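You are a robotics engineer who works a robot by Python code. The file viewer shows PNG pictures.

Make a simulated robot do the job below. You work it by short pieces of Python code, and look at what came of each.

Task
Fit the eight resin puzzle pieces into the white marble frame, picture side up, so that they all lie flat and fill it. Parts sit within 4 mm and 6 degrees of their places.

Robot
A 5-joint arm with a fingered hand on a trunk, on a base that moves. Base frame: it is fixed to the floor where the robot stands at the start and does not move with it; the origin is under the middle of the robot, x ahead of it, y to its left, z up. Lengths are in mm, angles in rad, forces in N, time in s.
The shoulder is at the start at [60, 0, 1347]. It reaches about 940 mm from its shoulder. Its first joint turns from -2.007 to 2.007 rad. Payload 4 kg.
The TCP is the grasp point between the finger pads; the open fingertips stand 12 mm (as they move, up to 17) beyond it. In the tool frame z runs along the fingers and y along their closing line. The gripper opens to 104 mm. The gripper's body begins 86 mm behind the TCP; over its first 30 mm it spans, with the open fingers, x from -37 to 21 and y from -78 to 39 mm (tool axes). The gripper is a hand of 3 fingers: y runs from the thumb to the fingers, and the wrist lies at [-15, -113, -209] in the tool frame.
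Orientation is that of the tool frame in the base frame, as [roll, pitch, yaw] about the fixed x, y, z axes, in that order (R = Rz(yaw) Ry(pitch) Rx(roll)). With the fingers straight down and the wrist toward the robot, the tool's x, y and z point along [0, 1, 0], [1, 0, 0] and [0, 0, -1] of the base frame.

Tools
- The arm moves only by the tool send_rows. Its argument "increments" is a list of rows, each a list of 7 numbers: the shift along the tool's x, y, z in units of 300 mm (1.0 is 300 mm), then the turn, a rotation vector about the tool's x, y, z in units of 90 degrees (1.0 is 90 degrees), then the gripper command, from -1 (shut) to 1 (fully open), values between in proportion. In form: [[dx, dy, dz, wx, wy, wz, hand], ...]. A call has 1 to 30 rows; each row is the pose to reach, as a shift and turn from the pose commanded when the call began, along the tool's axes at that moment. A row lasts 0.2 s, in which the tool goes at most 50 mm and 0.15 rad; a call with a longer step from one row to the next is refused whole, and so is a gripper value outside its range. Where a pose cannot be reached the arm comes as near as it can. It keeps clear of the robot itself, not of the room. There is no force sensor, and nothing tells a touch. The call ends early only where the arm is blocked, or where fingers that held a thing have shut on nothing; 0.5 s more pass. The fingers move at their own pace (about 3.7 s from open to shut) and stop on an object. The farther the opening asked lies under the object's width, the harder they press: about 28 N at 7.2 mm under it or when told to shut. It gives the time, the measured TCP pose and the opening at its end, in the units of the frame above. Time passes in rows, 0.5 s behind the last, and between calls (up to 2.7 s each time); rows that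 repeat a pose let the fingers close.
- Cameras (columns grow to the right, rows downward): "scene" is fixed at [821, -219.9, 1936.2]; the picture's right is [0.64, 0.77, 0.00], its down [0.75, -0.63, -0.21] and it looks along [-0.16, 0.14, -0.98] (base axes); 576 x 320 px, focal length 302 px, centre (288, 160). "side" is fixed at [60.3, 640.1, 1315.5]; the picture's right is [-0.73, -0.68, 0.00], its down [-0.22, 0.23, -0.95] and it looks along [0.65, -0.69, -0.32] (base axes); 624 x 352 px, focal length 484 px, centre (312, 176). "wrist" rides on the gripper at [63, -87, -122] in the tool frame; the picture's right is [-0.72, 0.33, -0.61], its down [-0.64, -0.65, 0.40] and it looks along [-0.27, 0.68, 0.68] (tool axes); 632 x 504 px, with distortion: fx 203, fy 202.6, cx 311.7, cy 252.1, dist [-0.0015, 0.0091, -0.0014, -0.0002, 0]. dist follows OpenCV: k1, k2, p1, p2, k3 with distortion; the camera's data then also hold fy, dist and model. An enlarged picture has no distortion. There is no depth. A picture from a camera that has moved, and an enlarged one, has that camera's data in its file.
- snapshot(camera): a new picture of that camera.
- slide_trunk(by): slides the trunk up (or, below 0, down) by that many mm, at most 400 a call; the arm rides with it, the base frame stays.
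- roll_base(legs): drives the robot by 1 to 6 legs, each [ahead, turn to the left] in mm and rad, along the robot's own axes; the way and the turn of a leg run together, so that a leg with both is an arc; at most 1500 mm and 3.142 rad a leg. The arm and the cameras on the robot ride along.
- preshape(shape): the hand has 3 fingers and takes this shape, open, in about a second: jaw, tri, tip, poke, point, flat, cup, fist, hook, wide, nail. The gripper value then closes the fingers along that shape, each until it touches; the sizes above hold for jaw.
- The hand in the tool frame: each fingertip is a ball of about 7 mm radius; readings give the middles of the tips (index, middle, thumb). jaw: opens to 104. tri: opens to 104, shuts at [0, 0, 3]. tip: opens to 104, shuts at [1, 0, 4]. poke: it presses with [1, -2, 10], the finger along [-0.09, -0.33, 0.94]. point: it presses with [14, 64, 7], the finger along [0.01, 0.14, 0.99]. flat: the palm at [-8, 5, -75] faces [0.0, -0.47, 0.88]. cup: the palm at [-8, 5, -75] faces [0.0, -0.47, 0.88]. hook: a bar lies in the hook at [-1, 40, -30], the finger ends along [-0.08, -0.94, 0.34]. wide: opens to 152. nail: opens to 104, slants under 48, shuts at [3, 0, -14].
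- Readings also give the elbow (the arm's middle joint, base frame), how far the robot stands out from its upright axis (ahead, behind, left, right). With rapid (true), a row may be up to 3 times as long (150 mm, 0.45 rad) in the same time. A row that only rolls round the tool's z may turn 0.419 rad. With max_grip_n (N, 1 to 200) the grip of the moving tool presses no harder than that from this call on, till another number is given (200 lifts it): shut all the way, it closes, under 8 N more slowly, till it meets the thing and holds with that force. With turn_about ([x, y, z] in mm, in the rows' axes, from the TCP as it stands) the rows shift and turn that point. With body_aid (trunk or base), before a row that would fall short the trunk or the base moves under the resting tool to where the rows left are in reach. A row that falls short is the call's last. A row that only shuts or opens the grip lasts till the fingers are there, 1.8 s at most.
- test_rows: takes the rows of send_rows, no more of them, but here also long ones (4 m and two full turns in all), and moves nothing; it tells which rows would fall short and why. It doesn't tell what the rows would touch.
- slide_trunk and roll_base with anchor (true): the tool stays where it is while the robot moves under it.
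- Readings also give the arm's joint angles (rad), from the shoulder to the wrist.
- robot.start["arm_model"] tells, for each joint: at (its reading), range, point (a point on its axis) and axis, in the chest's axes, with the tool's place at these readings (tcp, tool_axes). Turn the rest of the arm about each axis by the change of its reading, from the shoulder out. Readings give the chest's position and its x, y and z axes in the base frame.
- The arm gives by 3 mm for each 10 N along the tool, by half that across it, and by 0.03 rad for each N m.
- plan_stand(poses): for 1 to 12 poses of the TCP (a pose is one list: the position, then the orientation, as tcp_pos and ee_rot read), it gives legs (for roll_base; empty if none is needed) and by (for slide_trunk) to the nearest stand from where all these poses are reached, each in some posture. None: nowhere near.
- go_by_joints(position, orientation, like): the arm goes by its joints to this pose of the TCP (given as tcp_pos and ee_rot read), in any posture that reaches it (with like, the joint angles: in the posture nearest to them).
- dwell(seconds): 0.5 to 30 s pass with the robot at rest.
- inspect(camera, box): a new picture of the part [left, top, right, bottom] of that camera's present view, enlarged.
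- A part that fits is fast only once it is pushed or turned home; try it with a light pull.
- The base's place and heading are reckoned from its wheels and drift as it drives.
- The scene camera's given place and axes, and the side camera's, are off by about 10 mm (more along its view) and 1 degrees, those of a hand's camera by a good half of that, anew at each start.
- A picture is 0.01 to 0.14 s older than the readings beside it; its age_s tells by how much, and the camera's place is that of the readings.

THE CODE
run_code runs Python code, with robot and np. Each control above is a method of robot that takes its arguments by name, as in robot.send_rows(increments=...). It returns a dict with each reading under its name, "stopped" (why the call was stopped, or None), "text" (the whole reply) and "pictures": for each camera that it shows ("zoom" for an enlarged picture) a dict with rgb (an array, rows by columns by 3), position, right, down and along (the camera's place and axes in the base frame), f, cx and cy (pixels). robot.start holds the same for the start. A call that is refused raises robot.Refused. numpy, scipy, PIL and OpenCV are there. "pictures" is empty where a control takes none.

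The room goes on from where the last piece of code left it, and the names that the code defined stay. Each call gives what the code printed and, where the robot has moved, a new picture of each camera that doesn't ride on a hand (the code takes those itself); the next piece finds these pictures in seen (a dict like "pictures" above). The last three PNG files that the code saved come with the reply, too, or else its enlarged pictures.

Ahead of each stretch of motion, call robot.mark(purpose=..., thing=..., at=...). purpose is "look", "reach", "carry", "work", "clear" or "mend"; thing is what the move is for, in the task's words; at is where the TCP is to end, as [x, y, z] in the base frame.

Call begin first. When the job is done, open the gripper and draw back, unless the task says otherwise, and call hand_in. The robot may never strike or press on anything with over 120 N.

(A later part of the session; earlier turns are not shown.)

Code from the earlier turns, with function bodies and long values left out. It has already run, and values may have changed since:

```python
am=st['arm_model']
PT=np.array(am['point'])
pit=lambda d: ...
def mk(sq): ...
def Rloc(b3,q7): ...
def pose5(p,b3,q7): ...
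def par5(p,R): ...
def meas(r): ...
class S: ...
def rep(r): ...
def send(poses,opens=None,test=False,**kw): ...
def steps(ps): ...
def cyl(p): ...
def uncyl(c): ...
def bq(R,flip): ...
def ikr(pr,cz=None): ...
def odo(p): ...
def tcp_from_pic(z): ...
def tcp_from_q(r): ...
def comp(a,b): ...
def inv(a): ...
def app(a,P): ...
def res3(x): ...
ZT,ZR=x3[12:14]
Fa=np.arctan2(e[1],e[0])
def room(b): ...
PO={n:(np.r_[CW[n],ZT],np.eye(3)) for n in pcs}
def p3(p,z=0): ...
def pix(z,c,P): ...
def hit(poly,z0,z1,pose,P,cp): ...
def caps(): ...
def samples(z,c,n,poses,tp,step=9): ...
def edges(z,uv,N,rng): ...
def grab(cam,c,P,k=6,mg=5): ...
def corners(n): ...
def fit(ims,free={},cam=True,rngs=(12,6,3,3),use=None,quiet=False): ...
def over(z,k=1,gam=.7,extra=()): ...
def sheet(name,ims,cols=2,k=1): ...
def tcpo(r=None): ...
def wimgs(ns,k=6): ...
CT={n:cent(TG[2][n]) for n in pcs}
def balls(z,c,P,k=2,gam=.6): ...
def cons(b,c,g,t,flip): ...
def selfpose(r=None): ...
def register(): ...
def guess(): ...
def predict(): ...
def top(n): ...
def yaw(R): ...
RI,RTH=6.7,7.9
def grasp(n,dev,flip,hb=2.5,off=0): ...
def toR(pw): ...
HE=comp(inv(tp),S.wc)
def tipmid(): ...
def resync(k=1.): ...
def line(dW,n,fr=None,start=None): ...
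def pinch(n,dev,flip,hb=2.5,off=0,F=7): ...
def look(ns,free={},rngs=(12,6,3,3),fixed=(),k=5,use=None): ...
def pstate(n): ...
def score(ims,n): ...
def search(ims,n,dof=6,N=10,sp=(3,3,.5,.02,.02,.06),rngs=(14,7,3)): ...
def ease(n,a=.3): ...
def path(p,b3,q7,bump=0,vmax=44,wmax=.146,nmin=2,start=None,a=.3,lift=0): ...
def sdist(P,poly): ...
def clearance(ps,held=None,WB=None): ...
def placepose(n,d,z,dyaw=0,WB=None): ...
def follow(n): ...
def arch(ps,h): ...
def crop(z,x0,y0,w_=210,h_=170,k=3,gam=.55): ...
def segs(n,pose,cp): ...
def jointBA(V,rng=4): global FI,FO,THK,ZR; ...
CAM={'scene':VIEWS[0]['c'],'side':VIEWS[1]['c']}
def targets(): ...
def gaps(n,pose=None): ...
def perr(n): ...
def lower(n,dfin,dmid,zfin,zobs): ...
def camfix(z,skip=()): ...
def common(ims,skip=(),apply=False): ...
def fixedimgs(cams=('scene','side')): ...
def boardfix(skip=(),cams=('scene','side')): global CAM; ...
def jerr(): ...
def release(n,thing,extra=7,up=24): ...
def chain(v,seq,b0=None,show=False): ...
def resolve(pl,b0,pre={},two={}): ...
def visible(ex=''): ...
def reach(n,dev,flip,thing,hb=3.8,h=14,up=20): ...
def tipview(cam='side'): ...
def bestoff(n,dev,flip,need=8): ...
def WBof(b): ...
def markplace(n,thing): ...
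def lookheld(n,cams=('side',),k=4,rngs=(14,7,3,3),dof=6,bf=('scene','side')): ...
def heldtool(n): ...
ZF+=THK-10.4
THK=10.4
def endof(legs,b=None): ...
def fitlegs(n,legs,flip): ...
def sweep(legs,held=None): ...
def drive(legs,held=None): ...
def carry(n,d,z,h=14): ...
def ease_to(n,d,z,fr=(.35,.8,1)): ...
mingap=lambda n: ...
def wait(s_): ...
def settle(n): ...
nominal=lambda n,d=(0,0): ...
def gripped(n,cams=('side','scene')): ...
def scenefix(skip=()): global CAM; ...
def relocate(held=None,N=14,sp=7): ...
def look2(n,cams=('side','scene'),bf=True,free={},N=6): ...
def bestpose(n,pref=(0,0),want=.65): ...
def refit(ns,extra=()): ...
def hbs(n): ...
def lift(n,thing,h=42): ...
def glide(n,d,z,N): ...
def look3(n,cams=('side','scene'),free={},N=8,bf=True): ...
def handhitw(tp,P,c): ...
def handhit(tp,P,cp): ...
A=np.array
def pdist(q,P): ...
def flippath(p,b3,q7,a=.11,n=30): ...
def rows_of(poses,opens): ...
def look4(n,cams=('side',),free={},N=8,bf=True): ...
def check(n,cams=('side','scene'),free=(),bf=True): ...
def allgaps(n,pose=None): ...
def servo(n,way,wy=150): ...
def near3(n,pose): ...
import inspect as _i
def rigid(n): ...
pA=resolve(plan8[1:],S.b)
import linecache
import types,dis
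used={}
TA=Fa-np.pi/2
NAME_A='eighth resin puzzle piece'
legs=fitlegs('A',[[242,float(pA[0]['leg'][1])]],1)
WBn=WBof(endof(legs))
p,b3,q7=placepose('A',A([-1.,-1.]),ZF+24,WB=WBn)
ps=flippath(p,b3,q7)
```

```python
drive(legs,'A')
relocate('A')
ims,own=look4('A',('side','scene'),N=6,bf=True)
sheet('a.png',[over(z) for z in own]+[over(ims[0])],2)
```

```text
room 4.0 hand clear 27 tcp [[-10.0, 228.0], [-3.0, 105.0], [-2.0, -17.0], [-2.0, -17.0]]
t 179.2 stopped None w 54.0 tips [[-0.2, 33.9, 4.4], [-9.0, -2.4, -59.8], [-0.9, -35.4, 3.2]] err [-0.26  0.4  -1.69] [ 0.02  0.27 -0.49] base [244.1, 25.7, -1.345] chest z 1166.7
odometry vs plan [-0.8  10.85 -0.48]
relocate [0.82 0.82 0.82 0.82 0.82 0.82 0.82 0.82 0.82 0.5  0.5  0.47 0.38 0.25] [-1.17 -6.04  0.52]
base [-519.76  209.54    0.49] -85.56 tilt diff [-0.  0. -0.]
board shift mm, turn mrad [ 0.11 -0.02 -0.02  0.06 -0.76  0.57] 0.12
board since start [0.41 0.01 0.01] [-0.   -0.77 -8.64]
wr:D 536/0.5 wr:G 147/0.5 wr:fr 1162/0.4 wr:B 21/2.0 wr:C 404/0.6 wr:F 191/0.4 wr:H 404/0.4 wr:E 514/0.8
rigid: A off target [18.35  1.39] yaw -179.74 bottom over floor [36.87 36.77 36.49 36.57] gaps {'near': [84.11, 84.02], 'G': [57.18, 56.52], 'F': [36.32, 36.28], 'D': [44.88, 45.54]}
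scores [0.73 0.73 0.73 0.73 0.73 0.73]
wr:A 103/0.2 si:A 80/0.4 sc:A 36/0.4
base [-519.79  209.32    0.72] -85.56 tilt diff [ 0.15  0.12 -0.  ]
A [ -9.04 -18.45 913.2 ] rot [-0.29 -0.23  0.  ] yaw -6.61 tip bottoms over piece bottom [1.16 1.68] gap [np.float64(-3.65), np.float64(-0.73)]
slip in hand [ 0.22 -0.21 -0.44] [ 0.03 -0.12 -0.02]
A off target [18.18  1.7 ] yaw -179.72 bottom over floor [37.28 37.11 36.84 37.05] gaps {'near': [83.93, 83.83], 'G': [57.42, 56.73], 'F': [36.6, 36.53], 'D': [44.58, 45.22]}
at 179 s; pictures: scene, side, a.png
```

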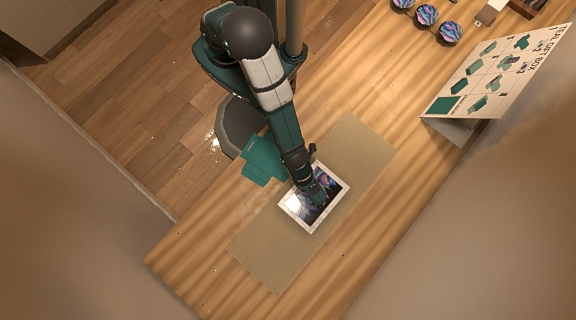

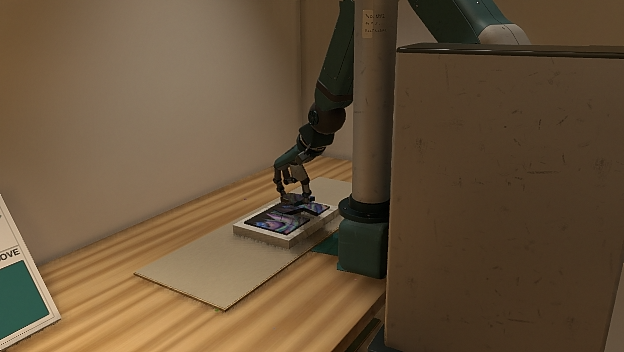

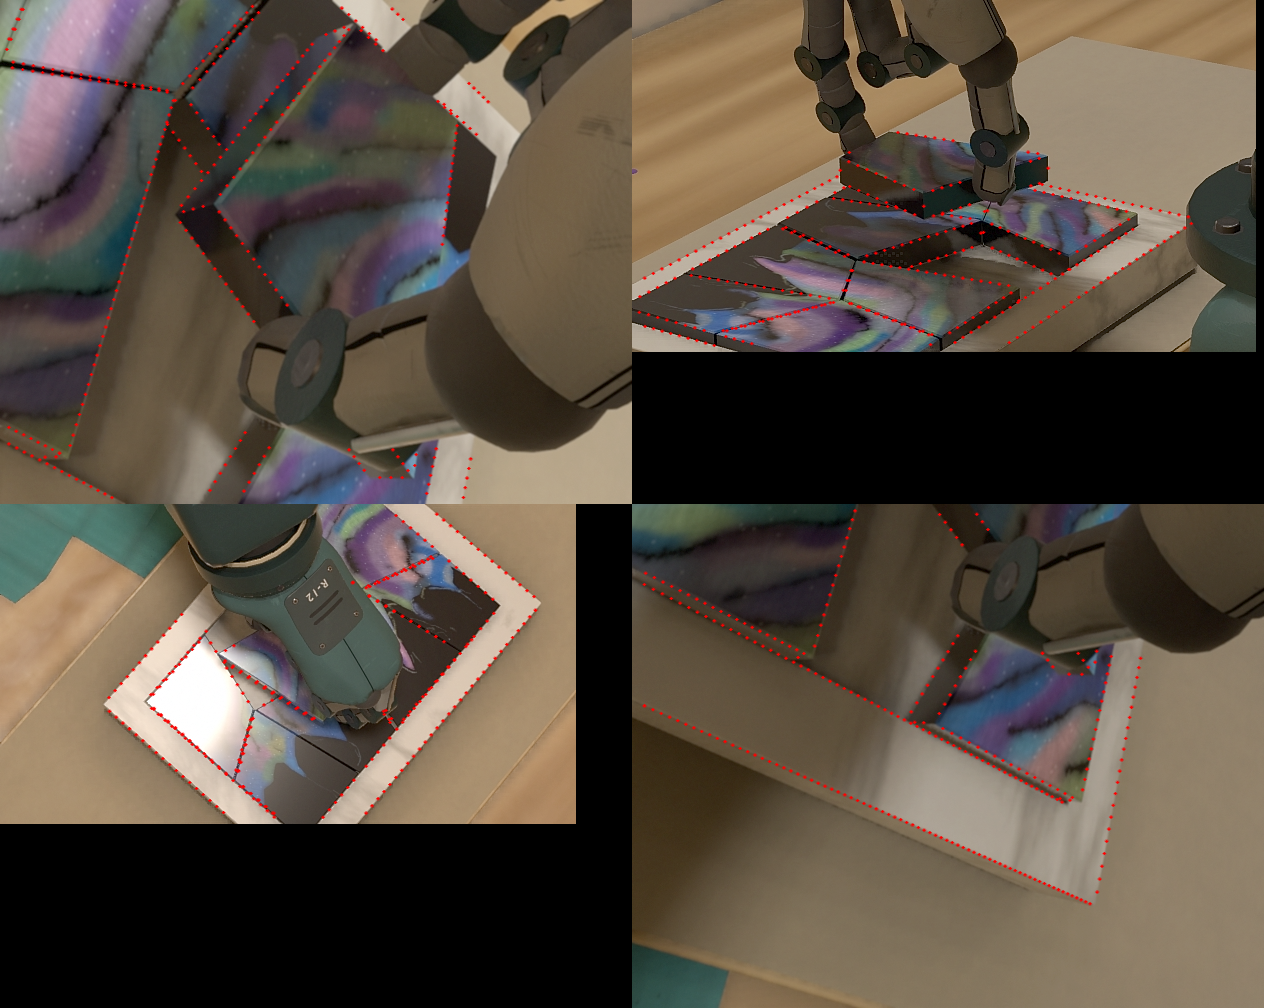

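```python
p,b3,q7=placepose('A',A([-2.,-1.5]),ZF+24)
ps=arch(flippath(p,b3,q7),16);cl=clearance(ps,'A');print(steps(ps),cl);assert cl.min()>=12
tx=robot.test_rows(increments=rows_of(ps,[0]*len(ps)))['text'];assert 'every row' in tx,tx
markplace('A',NAME_A)
send(ps);jerr()
ims,own=look3('A')
sheet('a.png',[over(z) for z in own]+[over(ims[0])],2)
```

```text
place: tilt, yaw left over [ 0.45 -0.16 -0.03] q [-1.16  1.09  0.    1.11  0.    1.6   2.86]
ease 0.2187203898032286
(np.float64(2.260021591093186), 0.14599105068500054) [30 31 32 31 31 30 28 26 25 23 22 21 20 19 18 18 17 17 17 17 16 16 16 16 17 17 16 16 15 13]
t 186.2 stopped None w 54.3 tips [[-0.2, 33.9, 4.4], [-9.0, -2.4, -59.8], [-0.9, -35.4, 3.2]] err [ 1.39  0.07 -1.98] [0.08 0.   0.3 ] base [244.1, 25.9, -1.345] chest z 1166.4
joint err [  1.9  -5.5  15.7 -12.1  -3.6]
board shift mm, turn mrad [ 0.   -0.02 -0.01  0.09  0.06 -0.02] 0.12
board since start [ 0.41 -0.01 -0.  ] [ 0.09 -0.7  -8.66]
scores [0.91 0.91 0.88 0.66]
si:A 50/0.1
fixed only: A off target [-2.22  0.29] yaw 0.87 bottom over floor [21.32 21.29 22.15 22.54] gaps {'near': [-1.61, -1.16], 'G': [-0.01, 1.2], 'F': [3.32, 4.01], 'D': [0.54, 0.62]}
scores [0.64 0.64 0.64 0.64 0.64 0.64 0.64 0.53]
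wr:A 45/0.2 si:A 98/0.1
base [-517.53  209.58    0.1 ] -85.47 tilt diff [ 0.1  -0.53  0.  ]
A [-28.79 -20.5  897.69] rot [ 0.02 -0.9   0.  ] yaw 173.98 tip bottoms over piece bottom [0.6  0.98] gap [np.float64(-3.62), np.float64(-0.62)]
slip in hand [-0.39 -0.03 -0.57] [ 0.    0.59 -0.76]
A off target [-1.57 -0.35] yaw 0.87 bottom over floor [21.04 21.04 21.81 22.12] gaps {'near': [-0.98, -0.54], 'G': [-0.46, 0.75], 'F': [2.52, 3.2], 'D': [1.28, 1.36]}
at 186 s; pictures: scene, side, a.png
```

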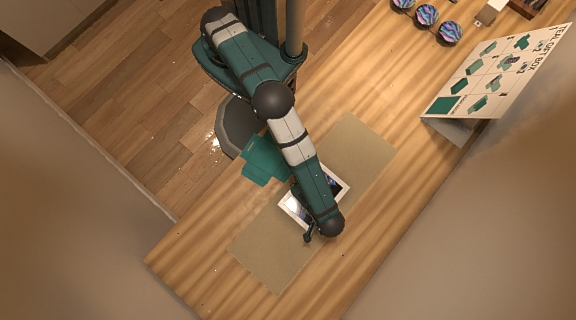

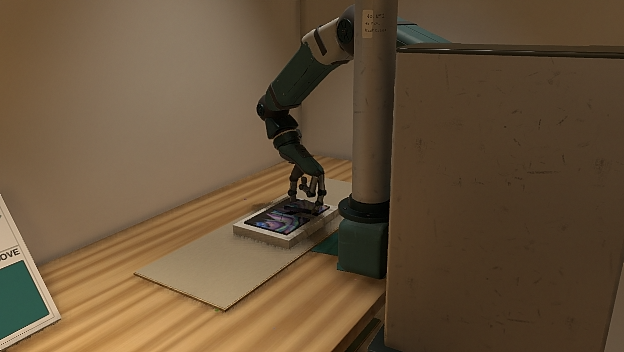

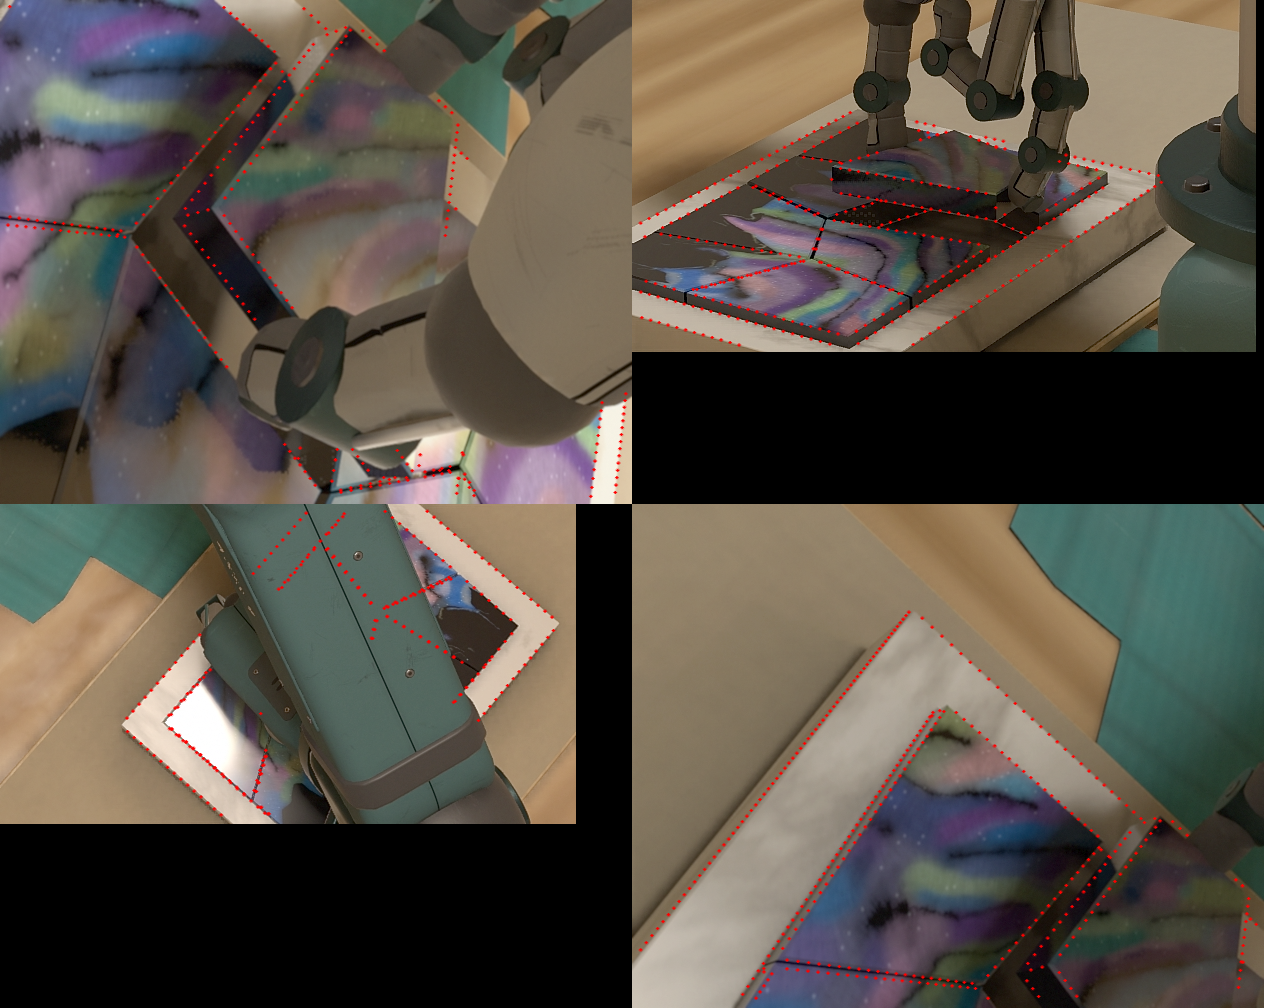

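```python
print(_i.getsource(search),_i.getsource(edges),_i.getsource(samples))
wz=own[:1];sd=own[1]
search(wz+wz+[sd],'A',6,N=14,sp=(.8,.8,.6,.015,.015,.015),rngs=(14,8,4,3));pstate('A');perr('A')
sheet('a.png',[over(wz[0],2),over(sd,2)],1)
```

```text
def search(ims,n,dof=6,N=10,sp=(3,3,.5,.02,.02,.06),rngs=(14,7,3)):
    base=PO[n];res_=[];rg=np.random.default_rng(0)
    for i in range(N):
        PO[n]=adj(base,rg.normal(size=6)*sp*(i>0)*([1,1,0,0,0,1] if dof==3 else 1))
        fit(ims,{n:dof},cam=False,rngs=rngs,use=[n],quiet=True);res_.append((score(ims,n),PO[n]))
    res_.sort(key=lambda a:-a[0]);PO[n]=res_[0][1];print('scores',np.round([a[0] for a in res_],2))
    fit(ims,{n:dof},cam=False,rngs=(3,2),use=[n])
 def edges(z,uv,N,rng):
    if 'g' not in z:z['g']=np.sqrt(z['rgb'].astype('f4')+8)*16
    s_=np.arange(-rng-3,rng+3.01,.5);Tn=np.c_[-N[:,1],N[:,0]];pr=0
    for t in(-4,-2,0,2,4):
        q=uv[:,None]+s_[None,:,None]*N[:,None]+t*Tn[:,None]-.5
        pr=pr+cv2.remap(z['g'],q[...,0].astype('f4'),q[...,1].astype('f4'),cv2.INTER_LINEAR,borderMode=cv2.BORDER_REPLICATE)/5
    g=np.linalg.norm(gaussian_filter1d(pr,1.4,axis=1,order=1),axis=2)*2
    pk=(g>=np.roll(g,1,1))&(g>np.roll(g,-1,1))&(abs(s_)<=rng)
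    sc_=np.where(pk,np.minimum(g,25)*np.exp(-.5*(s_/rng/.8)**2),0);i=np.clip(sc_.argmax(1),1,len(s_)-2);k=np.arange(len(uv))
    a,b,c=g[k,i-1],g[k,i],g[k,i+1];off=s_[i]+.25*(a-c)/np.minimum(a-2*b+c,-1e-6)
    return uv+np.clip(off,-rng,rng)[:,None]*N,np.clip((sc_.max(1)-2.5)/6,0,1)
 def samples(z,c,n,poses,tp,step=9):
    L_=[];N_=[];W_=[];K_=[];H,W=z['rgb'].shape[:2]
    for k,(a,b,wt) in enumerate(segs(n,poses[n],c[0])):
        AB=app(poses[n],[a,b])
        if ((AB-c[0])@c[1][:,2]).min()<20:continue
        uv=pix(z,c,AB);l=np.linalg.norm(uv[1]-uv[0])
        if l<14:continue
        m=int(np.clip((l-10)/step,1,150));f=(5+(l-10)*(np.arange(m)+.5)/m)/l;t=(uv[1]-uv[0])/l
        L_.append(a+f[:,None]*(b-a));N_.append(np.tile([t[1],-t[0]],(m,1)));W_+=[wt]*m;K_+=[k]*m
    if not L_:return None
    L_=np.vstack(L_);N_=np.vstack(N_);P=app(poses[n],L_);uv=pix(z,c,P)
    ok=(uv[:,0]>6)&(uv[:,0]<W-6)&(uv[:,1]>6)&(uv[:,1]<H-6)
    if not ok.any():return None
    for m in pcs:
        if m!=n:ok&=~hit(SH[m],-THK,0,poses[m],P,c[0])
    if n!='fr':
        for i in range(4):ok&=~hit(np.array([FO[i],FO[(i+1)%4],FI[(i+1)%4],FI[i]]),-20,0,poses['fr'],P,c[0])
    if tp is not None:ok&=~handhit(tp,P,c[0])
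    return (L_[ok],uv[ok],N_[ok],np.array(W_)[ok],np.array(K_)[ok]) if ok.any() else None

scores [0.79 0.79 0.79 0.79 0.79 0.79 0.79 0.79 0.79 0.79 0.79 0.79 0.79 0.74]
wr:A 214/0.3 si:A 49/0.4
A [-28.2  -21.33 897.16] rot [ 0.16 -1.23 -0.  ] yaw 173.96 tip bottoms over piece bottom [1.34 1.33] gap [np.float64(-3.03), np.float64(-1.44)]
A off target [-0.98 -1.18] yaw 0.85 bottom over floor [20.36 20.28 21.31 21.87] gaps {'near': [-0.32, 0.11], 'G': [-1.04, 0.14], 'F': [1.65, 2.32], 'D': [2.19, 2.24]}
at 186 s; pictures: a.png
```

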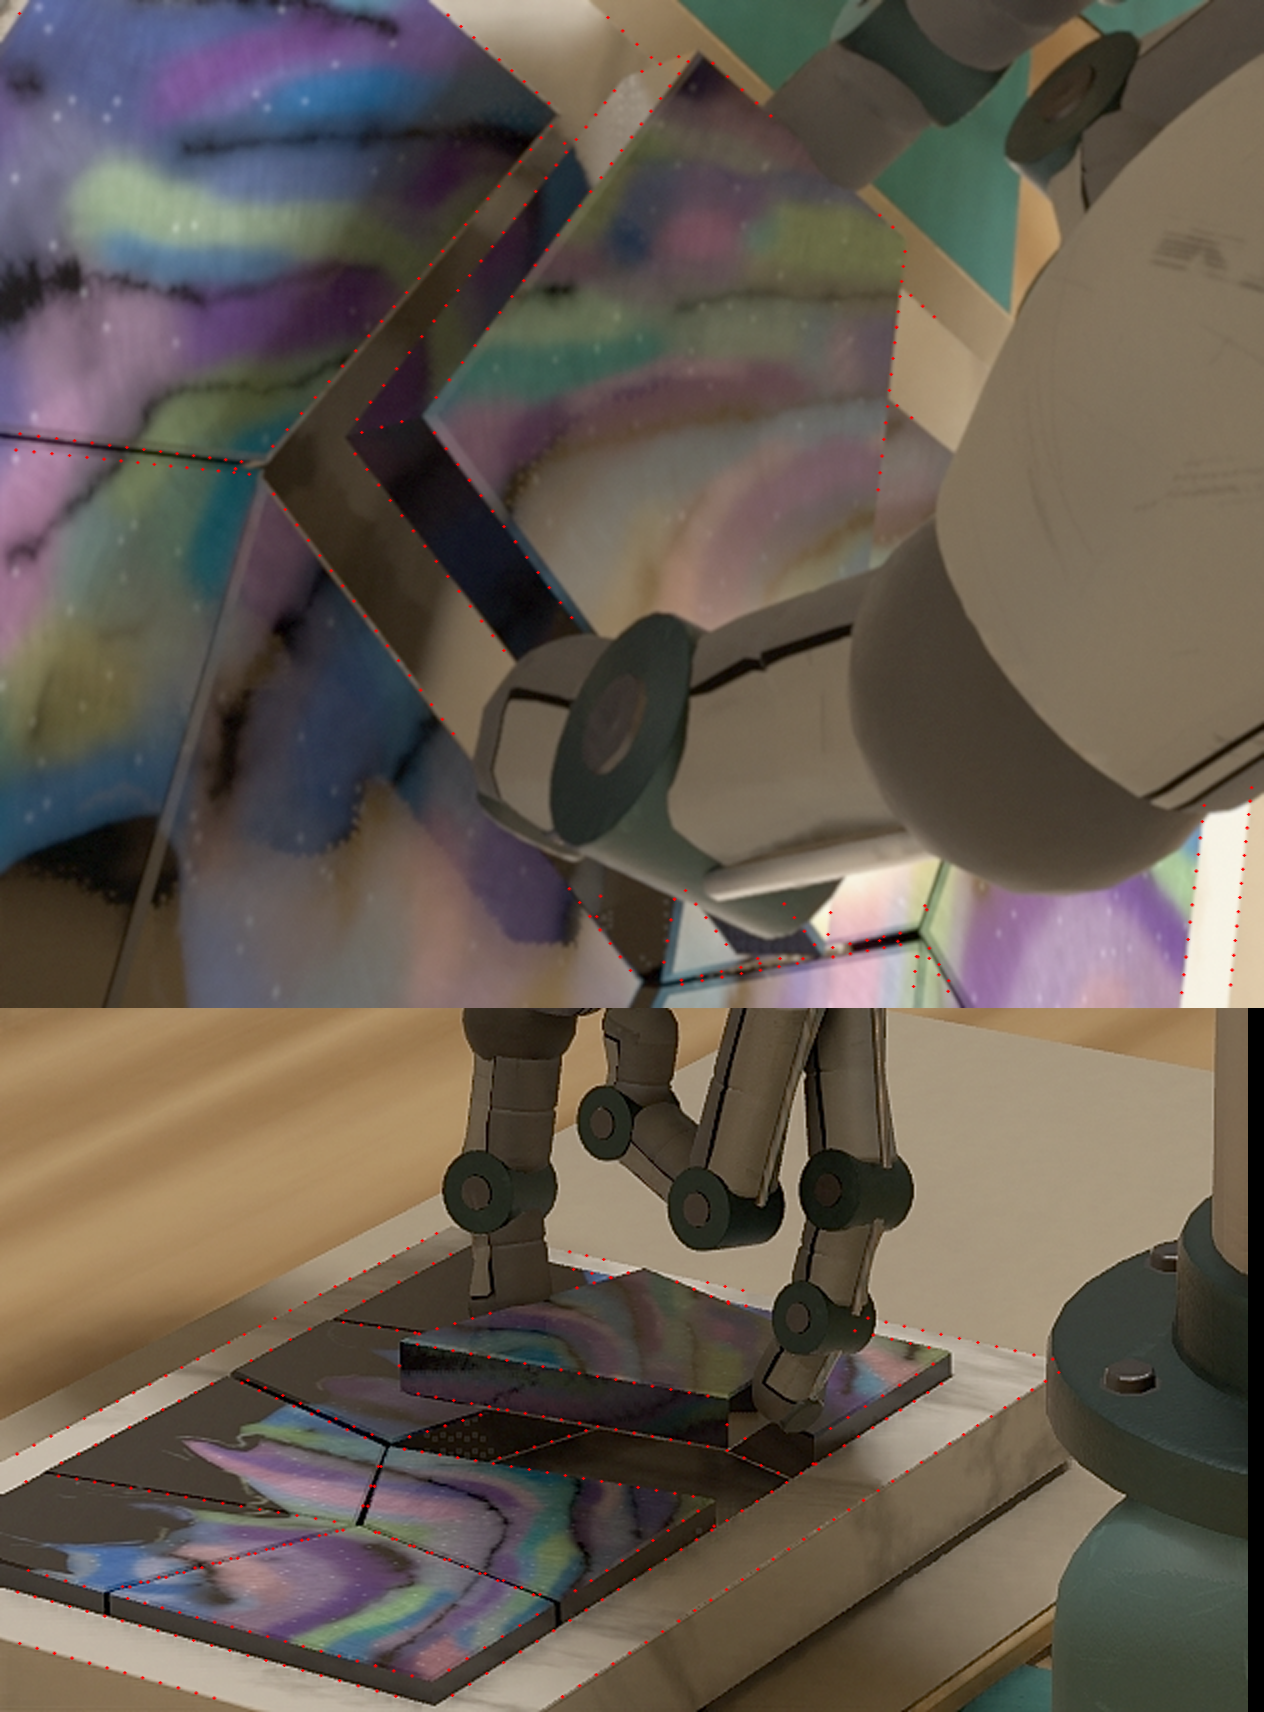

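```python
sides=[grab('side',CAM['side'],corners(n)) for n in 'GH']
fit(ims+wz+[sd]+sides,{m:3 for m in 'GBFDH'},rngs=(7,4,3,2));PO['A']=comp(comp(S.wc,inv(HE)),S.held)
fit(ims+wz+wz+[sd]+sides,{'A':6,**{m:3 for m in 'GBFDH'}},rngs=(3,2));register();pstate('A')
for m in 'GBFDHA':perr(m)
dA=bestpose('A')
c0=app(PO['A'],[0,0,-THK]);d0=c0[:2]-CT['A'];z0=c0[2];print(d0,z0-ZF)
ps=servo('A',[(dA,ZF+13.6,1,-2.5),(dA,ZF+10.1,1,-3.5)])
for p in S.pp:print(near3('A',p),allgaps('A',p),{k:v.round(2).tolist() for k,v in gaps('A',p).items()},app(comp(p,inv(S.held)),S.last['fingertips'])[[0,2],2]-[RI+ZR,RTH+ZF+10.9])
sheet('a.png',[over(z) for z in ims[:6]],3)
```

```text
wr:A 483/0.3 wr:B 427/0.3 wr:D 90/0.4 wr:F 515/0.3 wr:G 344/0.2 wr:fr 1056/0.2 wr:H 543/0.4 wr:C 248/0.8 wr:E 240/0.2 si:A 147/0.4 si:B 24/0.1 si:C 96/0.3 si:D 117/0.4 si:E 130/0.2 si:F 87/0.2 si:G 42/0.3 si:H 55/0.2 si:fr 420/0.1
wr:A 587/0.4 wr:B 471/0.3 wr:D 108/0.3 wr:F 553/0.2 wr:G 392/0.2 wr:fr 1073/0.2 wr:H 562/0.4 wr:C 235/0.8 wr:E 256/0.2 si:A 147/0.2 si:B 24/0.1 si:C 96/0.3 si:D 117/0.4 si:E 130/0.2 si:F 87/0.2 si:G 42/0.3 si:H 55/0.2 si:fr 420/0.1
base [-517.57  209.46    0.18] -85.46 tilt diff [ 0.06 -0.55  0.  ]
A [-28.25 -21.32 897.2 ] rot [ 0.14 -1.17  0.  ] yaw 174.02 tip bottoms over piece bottom [1.33 1.41] gap [np.float64(-3.1), np.float64(-1.38)]
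G off target [ 0.21 -0.18] yaw 0.07 bottom over floor [0. 0. 0. 0.] gaps {'near': [0.69, 1.03], 'right': [0.54, 0.46], 'B': [0.44, 0.51]}
B off target [-0.18 -0.17] yaw -0.09 bottom over floor [0. 0. 0. 0.] gaps {'far': [0.89, 0.77], 'right': [0.49, 0.54], 'G': [0.51, 0.44], 'F': [0.47, -0.08]}
F off target [ 0.81 -0.63] yaw 0.27 bottom over floor [0. 0. 0. 0.] gaps {'far': [-0.28, -0.05], 'B': [-0.07, 0.48], 'H': [1.67, 2.18]}
D off target [0.14 0.36] yaw 1.06 bottom over floor [0. 0. 0. 0.] gaps {'near': [0.34, 1.32], 'H': [0.29, 1.44], 'E': [0.4, 1.45]}
H off target [0.01 0.78] yaw -0.59 bottom over floor [0. 0. 0. 0.] gaps {'far': [1.06, 0.42], 'D': [1.44, 0.29], 'F': [2.19, 1.69], 'C': [0.27, 0.23]}
A off target [-1.03 -1.17] yaw 0.9 bottom over floor [20.43 20.36 21.34 21.86] gaps {'near': [-0.4, 0.06], 'G': [-0.76, 0.06], 'F': [2.06, 2.66], 'D': [2.24, 2.09]}
aim [0.74 0.05] 0.51 {'near': [1.27, 1.5], 'G': [0.99, 1.46], 'F': [1.12, 1.3], 'D': [1.58, 0.96]}
[-0.82 -1.15] 21.05846615414646
left over [ 0.02 -0.01 -0.  ]
({'G': 1.6, 'D': 1.1, 'H': 3.7, 'B': 3.6, 'F': 3.7, 'rim': 6.3}, 'tips', 5.5, array([12.02, 12.5 , 14.73, 14.72])) {'G': 0.99, 'D': 0.98, 'H': 1.77, 'B': 0.76, 'F': 1.14} {'near': [1.3, 1.53], 'G': [0.99, 1.46], 'F': [1.14, 1.32], 'D': [1.57, 0.97]} [7.7  5.52]
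({'G': 1.0, 'D': 1.0, 'H': 1.8, 'B': 0.8, 'F': 1.2, 'rim': 2.2}, 'tips', 2.6, array([ 7.89,  8.56, 11.69, 11.67])) {'G': 0.99, 'D': 0.99, 'H': 1.76, 'B': 0.77, 'F': 1.17} {'near': [1.34, 1.55], 'G': [0.99, 1.47], 'F': [1.17, 1.35], 'D': [1.56, 0.99]} [3.57 2.57]
at 186 s; pictures: a.png
```

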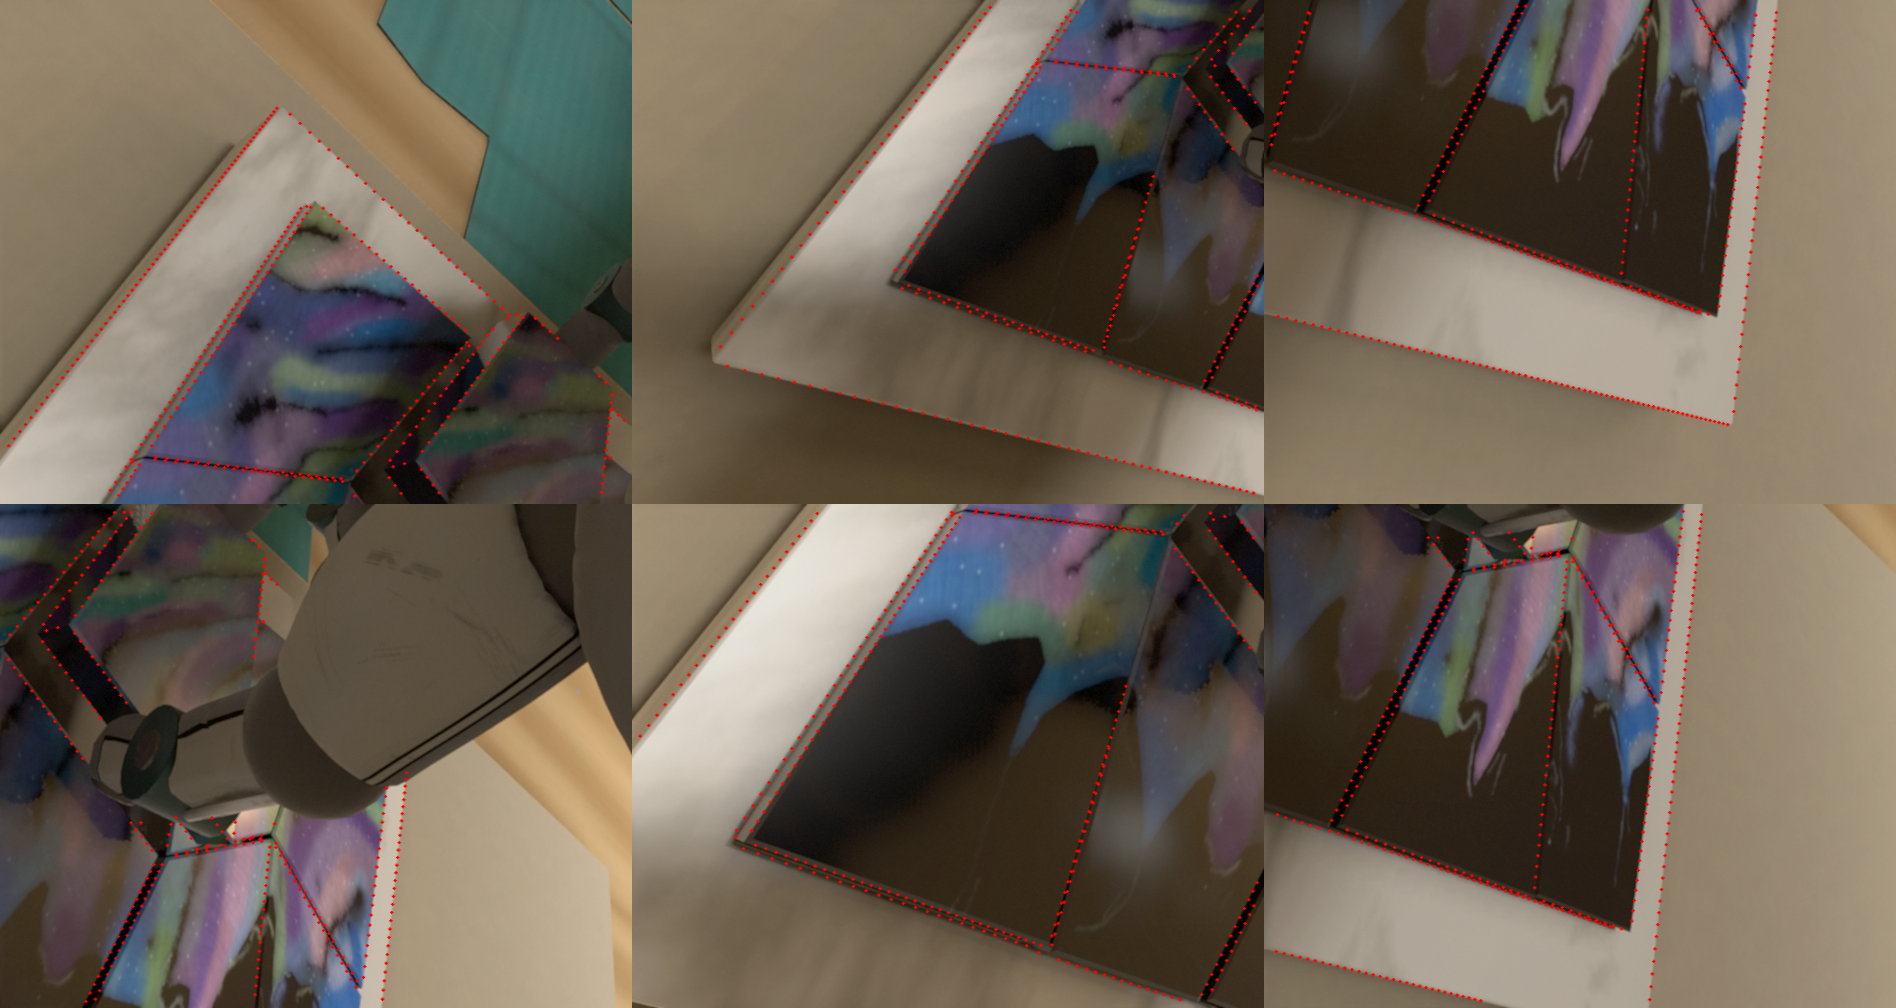

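```python
dA=A([.5,.12]);S.dyaw=np.radians(.5)
ps=servo('A',[(d0+(dA-d0)*min(1,f*1.25),z0+(ZF+14.0-z0)*f,min(1,f*1.25),-3) for f in(.2,.55,.85,1)])
send(ps);jerr()
ims,own=look4('A',('side',),N=6,bf=True)
print(near3('A',PO['A']),allgaps('A'))
sheet('a.png',[over(own[0],2),over(own[1],2)],1)
```

```text
left over [ 0.01 -0.   -0.  ]
t 187.5 stopped None w 54.5 tips [[-0.2, 33.9, 4.4], [-9.0, -2.4, -59.8], [-0.9, -35.4, 3.2]] err [ 0.63  2.25 -2.93] [-0.2  -0.13  0.06] base [244.1, 25.9, -1.345] chest z 1166.4
joint err [-0.6 -0.4  6.8 -4.5  3.8]
board shift mm, turn mrad [-0.02  0.01  0.01 -0.09  0.03 -0.14] 0.13
board since start [ 0.4  -0.    0.01] [ 0.   -0.68 -8.8 ]
wr:B 444/0.3 wr:D 47/0.3 wr:G 371/0.3 wr:fr 1064/0.2 wr:F 445/0.2 wr:H 456/0.5 wr:C 203/0.9 wr:E 195/0.2
rigid: A off target [0.14 0.33] yaw 0.22 bottom over floor [12.68 13.38 15.93 15.64] gaps {'near': [1.28, 1.32], 'G': [1.16, 1.38], 'F': [1.41, 1.27], 'D': [1.69, 0.75]}
scores [0.85 0.85 0.85 0.85 0.85 0.84]
wr:A 92/0.2 si:A 94/0.1
base [-517.78  209.33    0.67] -85.53 tilt diff [ 0.02 -0.64 -0.  ]
A [-27.12 -19.76 890.54] rot [-1.12 -2.63 -0.  ] yaw 173.39 tip bottoms over piece bottom [1.43 1.54] gap [np.float64(-3.16), np.float64(-1.29)]
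slip in hand [-0.03  0.07  0.12] [-0.02 -0.07 -0.05]
A off target [0.09 0.39] yaw 0.27 bottom over floor [12.58 13.24 15.78 15.55] gaps {'near': [1.21, 1.28], 'G': [1.18, 1.45], 'F': [1.46, 1.39], 'D': [1.57, 0.7]}
({'G': 2.3, 'D': 1.7, 'rim': 6.9}, 'tips', 6.6, array([12.6 , 13.26, 15.79, 15.56])) {'G': 1.18, 'D': 0.7, 'H': 1.79, 'B': 0.88, 'F': 1.39}
at 187 s; pictures: scene, side, a.png
```

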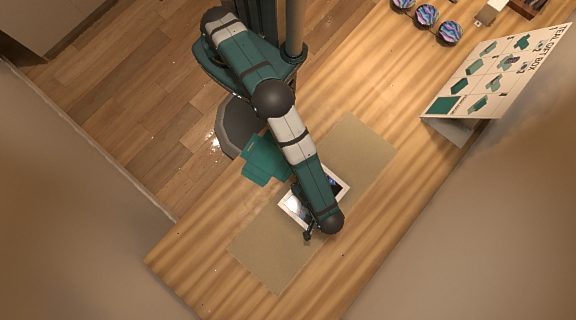

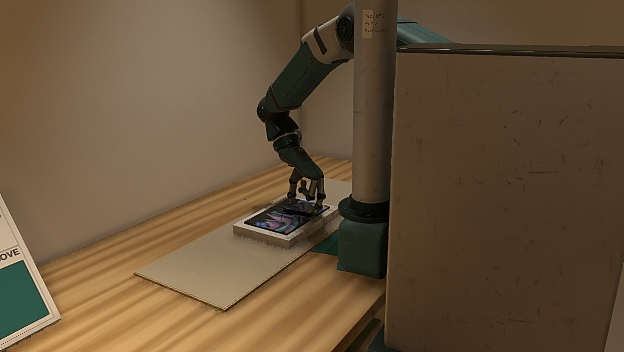

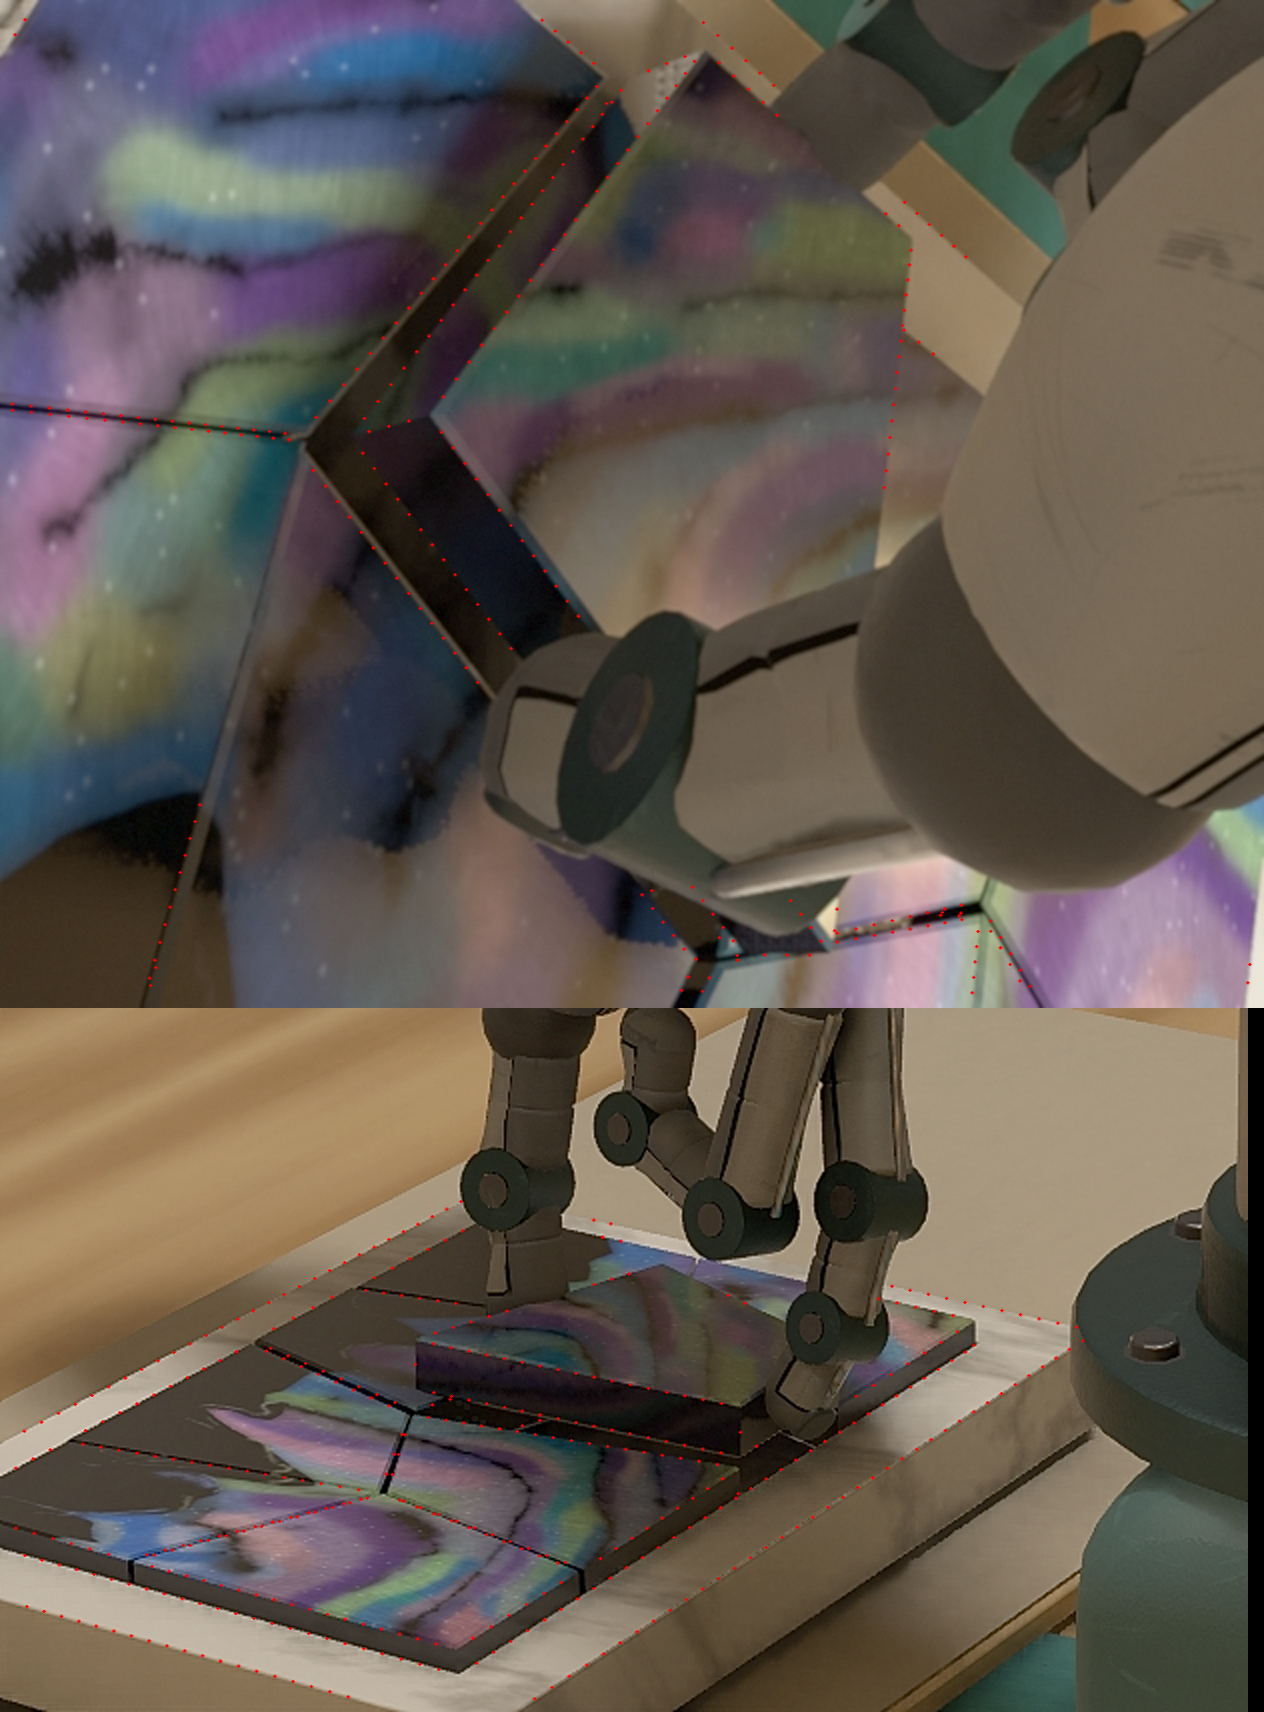

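```python
HA=S.held
c0=app(PO['A'],[0,0,-THK]);d0=c0[:2]-CT['A'];z0=c0[2];print(d0,z0-ZF)
dA=A([.5,.08]);S.dyaw=np.radians(.45)
ps=servo('A',[(d0+(dA-d0)*f,z0+(ZF+10.3-z0)*f,f,-3.4) for f in(.4,.8,1)])
send(ps);jerr()
ims,own=look4('A',('side',),N=6,bf=True)
print(near3('A',PO['A']),allgaps('A'),app(comp(PO['A'],inv(S.held)),S.last['fingertips'])[[0,2],2]-[RI+ZR,RTH+ZF+10.9])
sheet('a.png',[over(own[0],2),over(own[1],2)],1)
```

```text
[0.57 0.18] 14.415137814196555
left over [-0.04  0.01  0.  ]
t 188.4 stopped None w 54.5 tips [[-0.2, 33.9, 4.4], [-9.0, -2.4, -59.8], [-0.9, -35.4, 3.2]] err [ 1.44  1.03 -1.89] [-0.06 -0.26 -0.19] base [244.1, 25.9, -1.345] chest z 1166.4
joint err [-1.3 -3.4 12.6 -7.6  7.7]
board shift mm, turn mrad [ 0.   -0.   -0.   -0.02  0.01 -0.01] 0.13
board since start [ 0.4  -0.01  0.01] [-0.02 -0.67 -8.81]
wr:B 447/0.3 wr:D 83/0.6 wr:G 361/0.3 wr:fr 1113/0.3 wr:F 486/0.2 wr:H 545/0.5 wr:C 237/0.9 wr:E 239/0.2
rigid: A off target [0.15 0.71] yaw 0.36 bottom over floor [ 8.18  8.93 12.06 11.9 ] gaps {'near': [1.38, 1.5], 'G': [1.48, 1.83], 'F': [1.37, 1.39], 'D': [1.23, 0.49]}
scores [0.85 0.85 0.85 0.85 0.85 0.85]
wr:A 92/0.2 si:A 76/0.1
base [-516.96  208.87    0.67] -85.49 tilt diff [ 0.03 -0.73 -0.  ]
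A [-27.04 -19.46 886.59] rot [-1.31 -3.26  0.  ] yaw 173.46 tip bottoms over piece bottom [1.39 1.51] gap [np.float64(-3.13), np.float64(-1.33)]
slip in hand [ 0.02 -0.03 -0.04] [-0.01  0.05  0.01]
A off target [0.18 0.68] yaw 0.35 bottom over floor [ 8.22  8.99 12.11 11.9 ] gaps {'near': [1.41, 1.52], 'G': [1.45, 1.79], 'F': [1.34, 1.35], 'D': [1.28, 0.52]}
({'G': 1.5, 'D': 0.5, 'H': 1.4, 'B': 1.2, 'F': 1.3, 'rim': 2.6}, 'tips', 3.0, array([ 8.24,  9.01, 12.13, 11.92])) {'G': 1.45, 'D': 0.52, 'H': 1.45, 'B': 1.13, 'F': 1.34} [4.03 3.02]
at 188 s; pictures: scene, side, a.png
```

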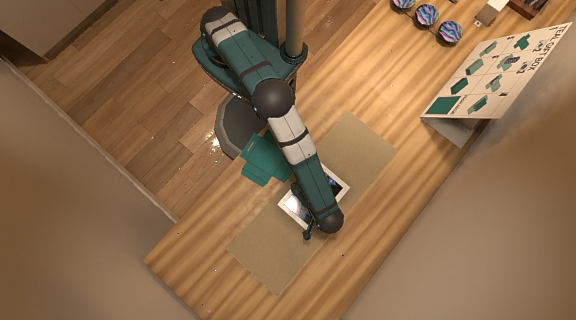

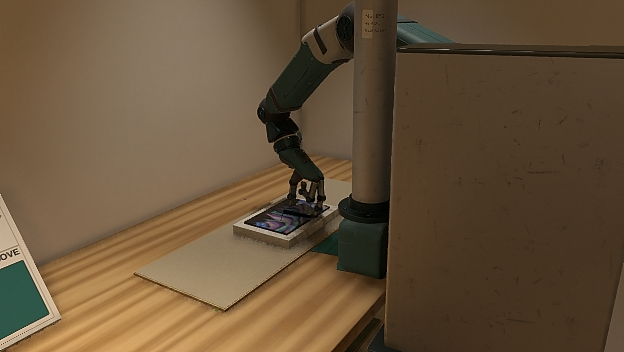

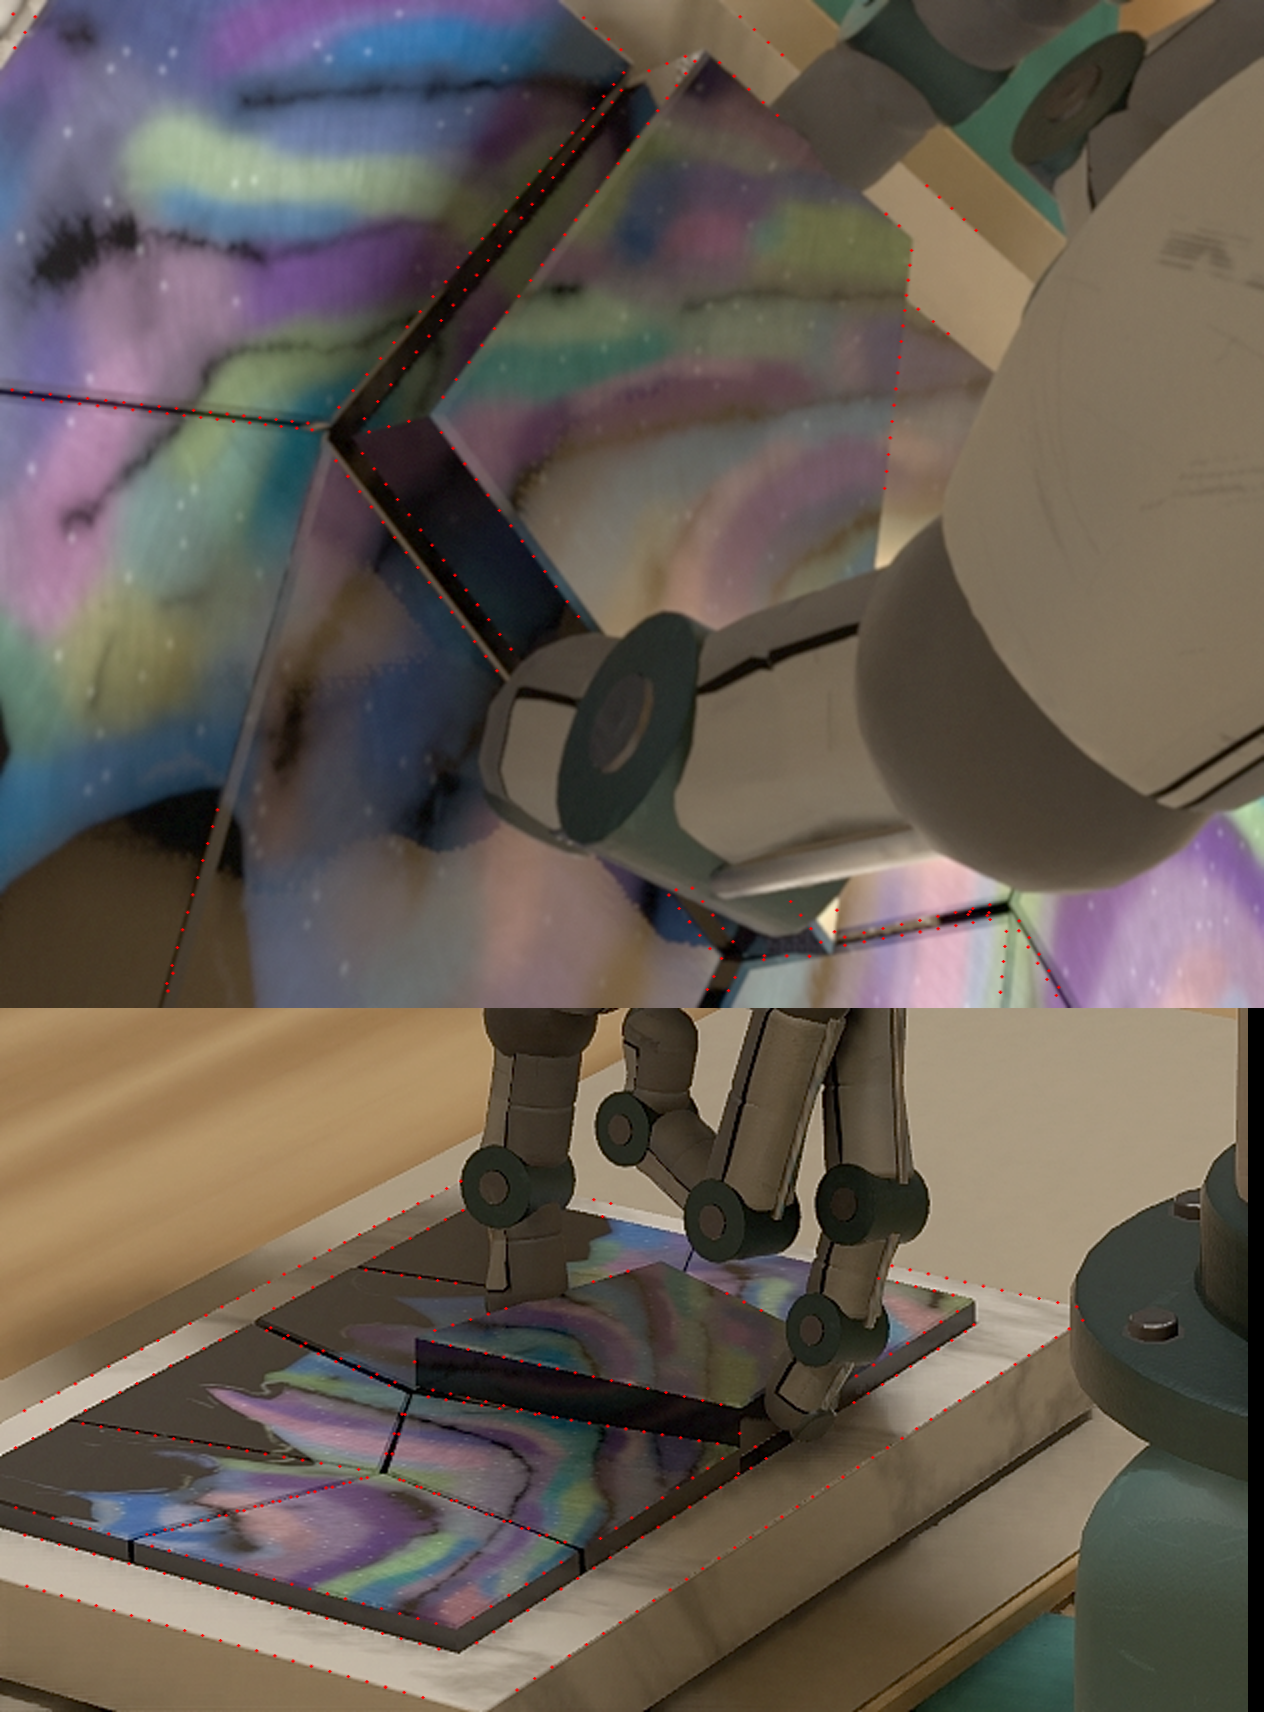

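```python
release('A',NAME_A)
ims,own=check('A',cams=('side',),free='GFD')
sheet('a.png',[over(own[0],2),over(own[1],2)],1)
```

```text
t 190.4 stopped None w 69.1 tips [[0.5, 41.2, 3.9], [-9.1, -4.3, -46.6], [-0.6, -41.9, 2.8]] err [ 0.94  1.97 -1.19] [-0.04 -0.15 -0.19] base [244.1, 25.9, -1.345] chest z 1166.4
board shift mm, turn mrad [ 0.    0.01 -0.    0.08 -0.18  0.05] 0.12
board since start [0.4 0.  0. ] [ 0.06 -0.85 -8.76]
scores [0.92 0.92 0.92 0.92 0.92 0.86 0.78 0.65]
wr:A 87/0.2 si:A 70/0.2
wr:A 253/0.1 wr:B 522/0.4 wr:D 43/0.1 wr:F 390/0.5 wr:G 326/0.4 wr:fr 977/0.2 wr:H 346/0.5 wr:C 168/0.7 wr:E 130/0.2 si:A 62/0.3 si:B 32/0.2 si:C 76/0.3 si:D 76/0.2 si:E 92/0.3 si:F 82/0.3 si:G 54/0.3 si:H 42/0.2 si:fr 334/0.1
base [-517.5   209.84    0.1 ] -85.54 tilt diff [ 0.05 -0.58  0.  ]
A off target [0.54 0.89] yaw 0.98 bottom over floor [-0.28 -0.21  0.07  0.05] gaps {'near': [0.98, 1.49], 'G': [1.22, 2.32], 'F': [0.86, 2.06], 'D': [0.27, 0.18]}
G off target [ 0.19 -0.  ] yaw -0.18 bottom over floor [0. 0. 0. 0.] gaps {'near': [0.8, 0.91], 'right': [0.83, 0.46], 'B': [0.54, 0.43]}
F off target [ 0.64 -0.64] yaw -0.22 bottom over floor [0. 0. 0. 0.] gaps {'far': [0.03, -0.03], 'B': [0.3, 0.24], 'H': [1.96, 2.03]}
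D off target [0.15 0.19] yaw 1.09 bottom over floor [0. 0. 0. 0.] gaps {'near': [0.34, 1.35], 'H': [0.34, 1.51], 'E': [0.56, 1.63]}
at 190 s; pictures: scene, side, a.png
```

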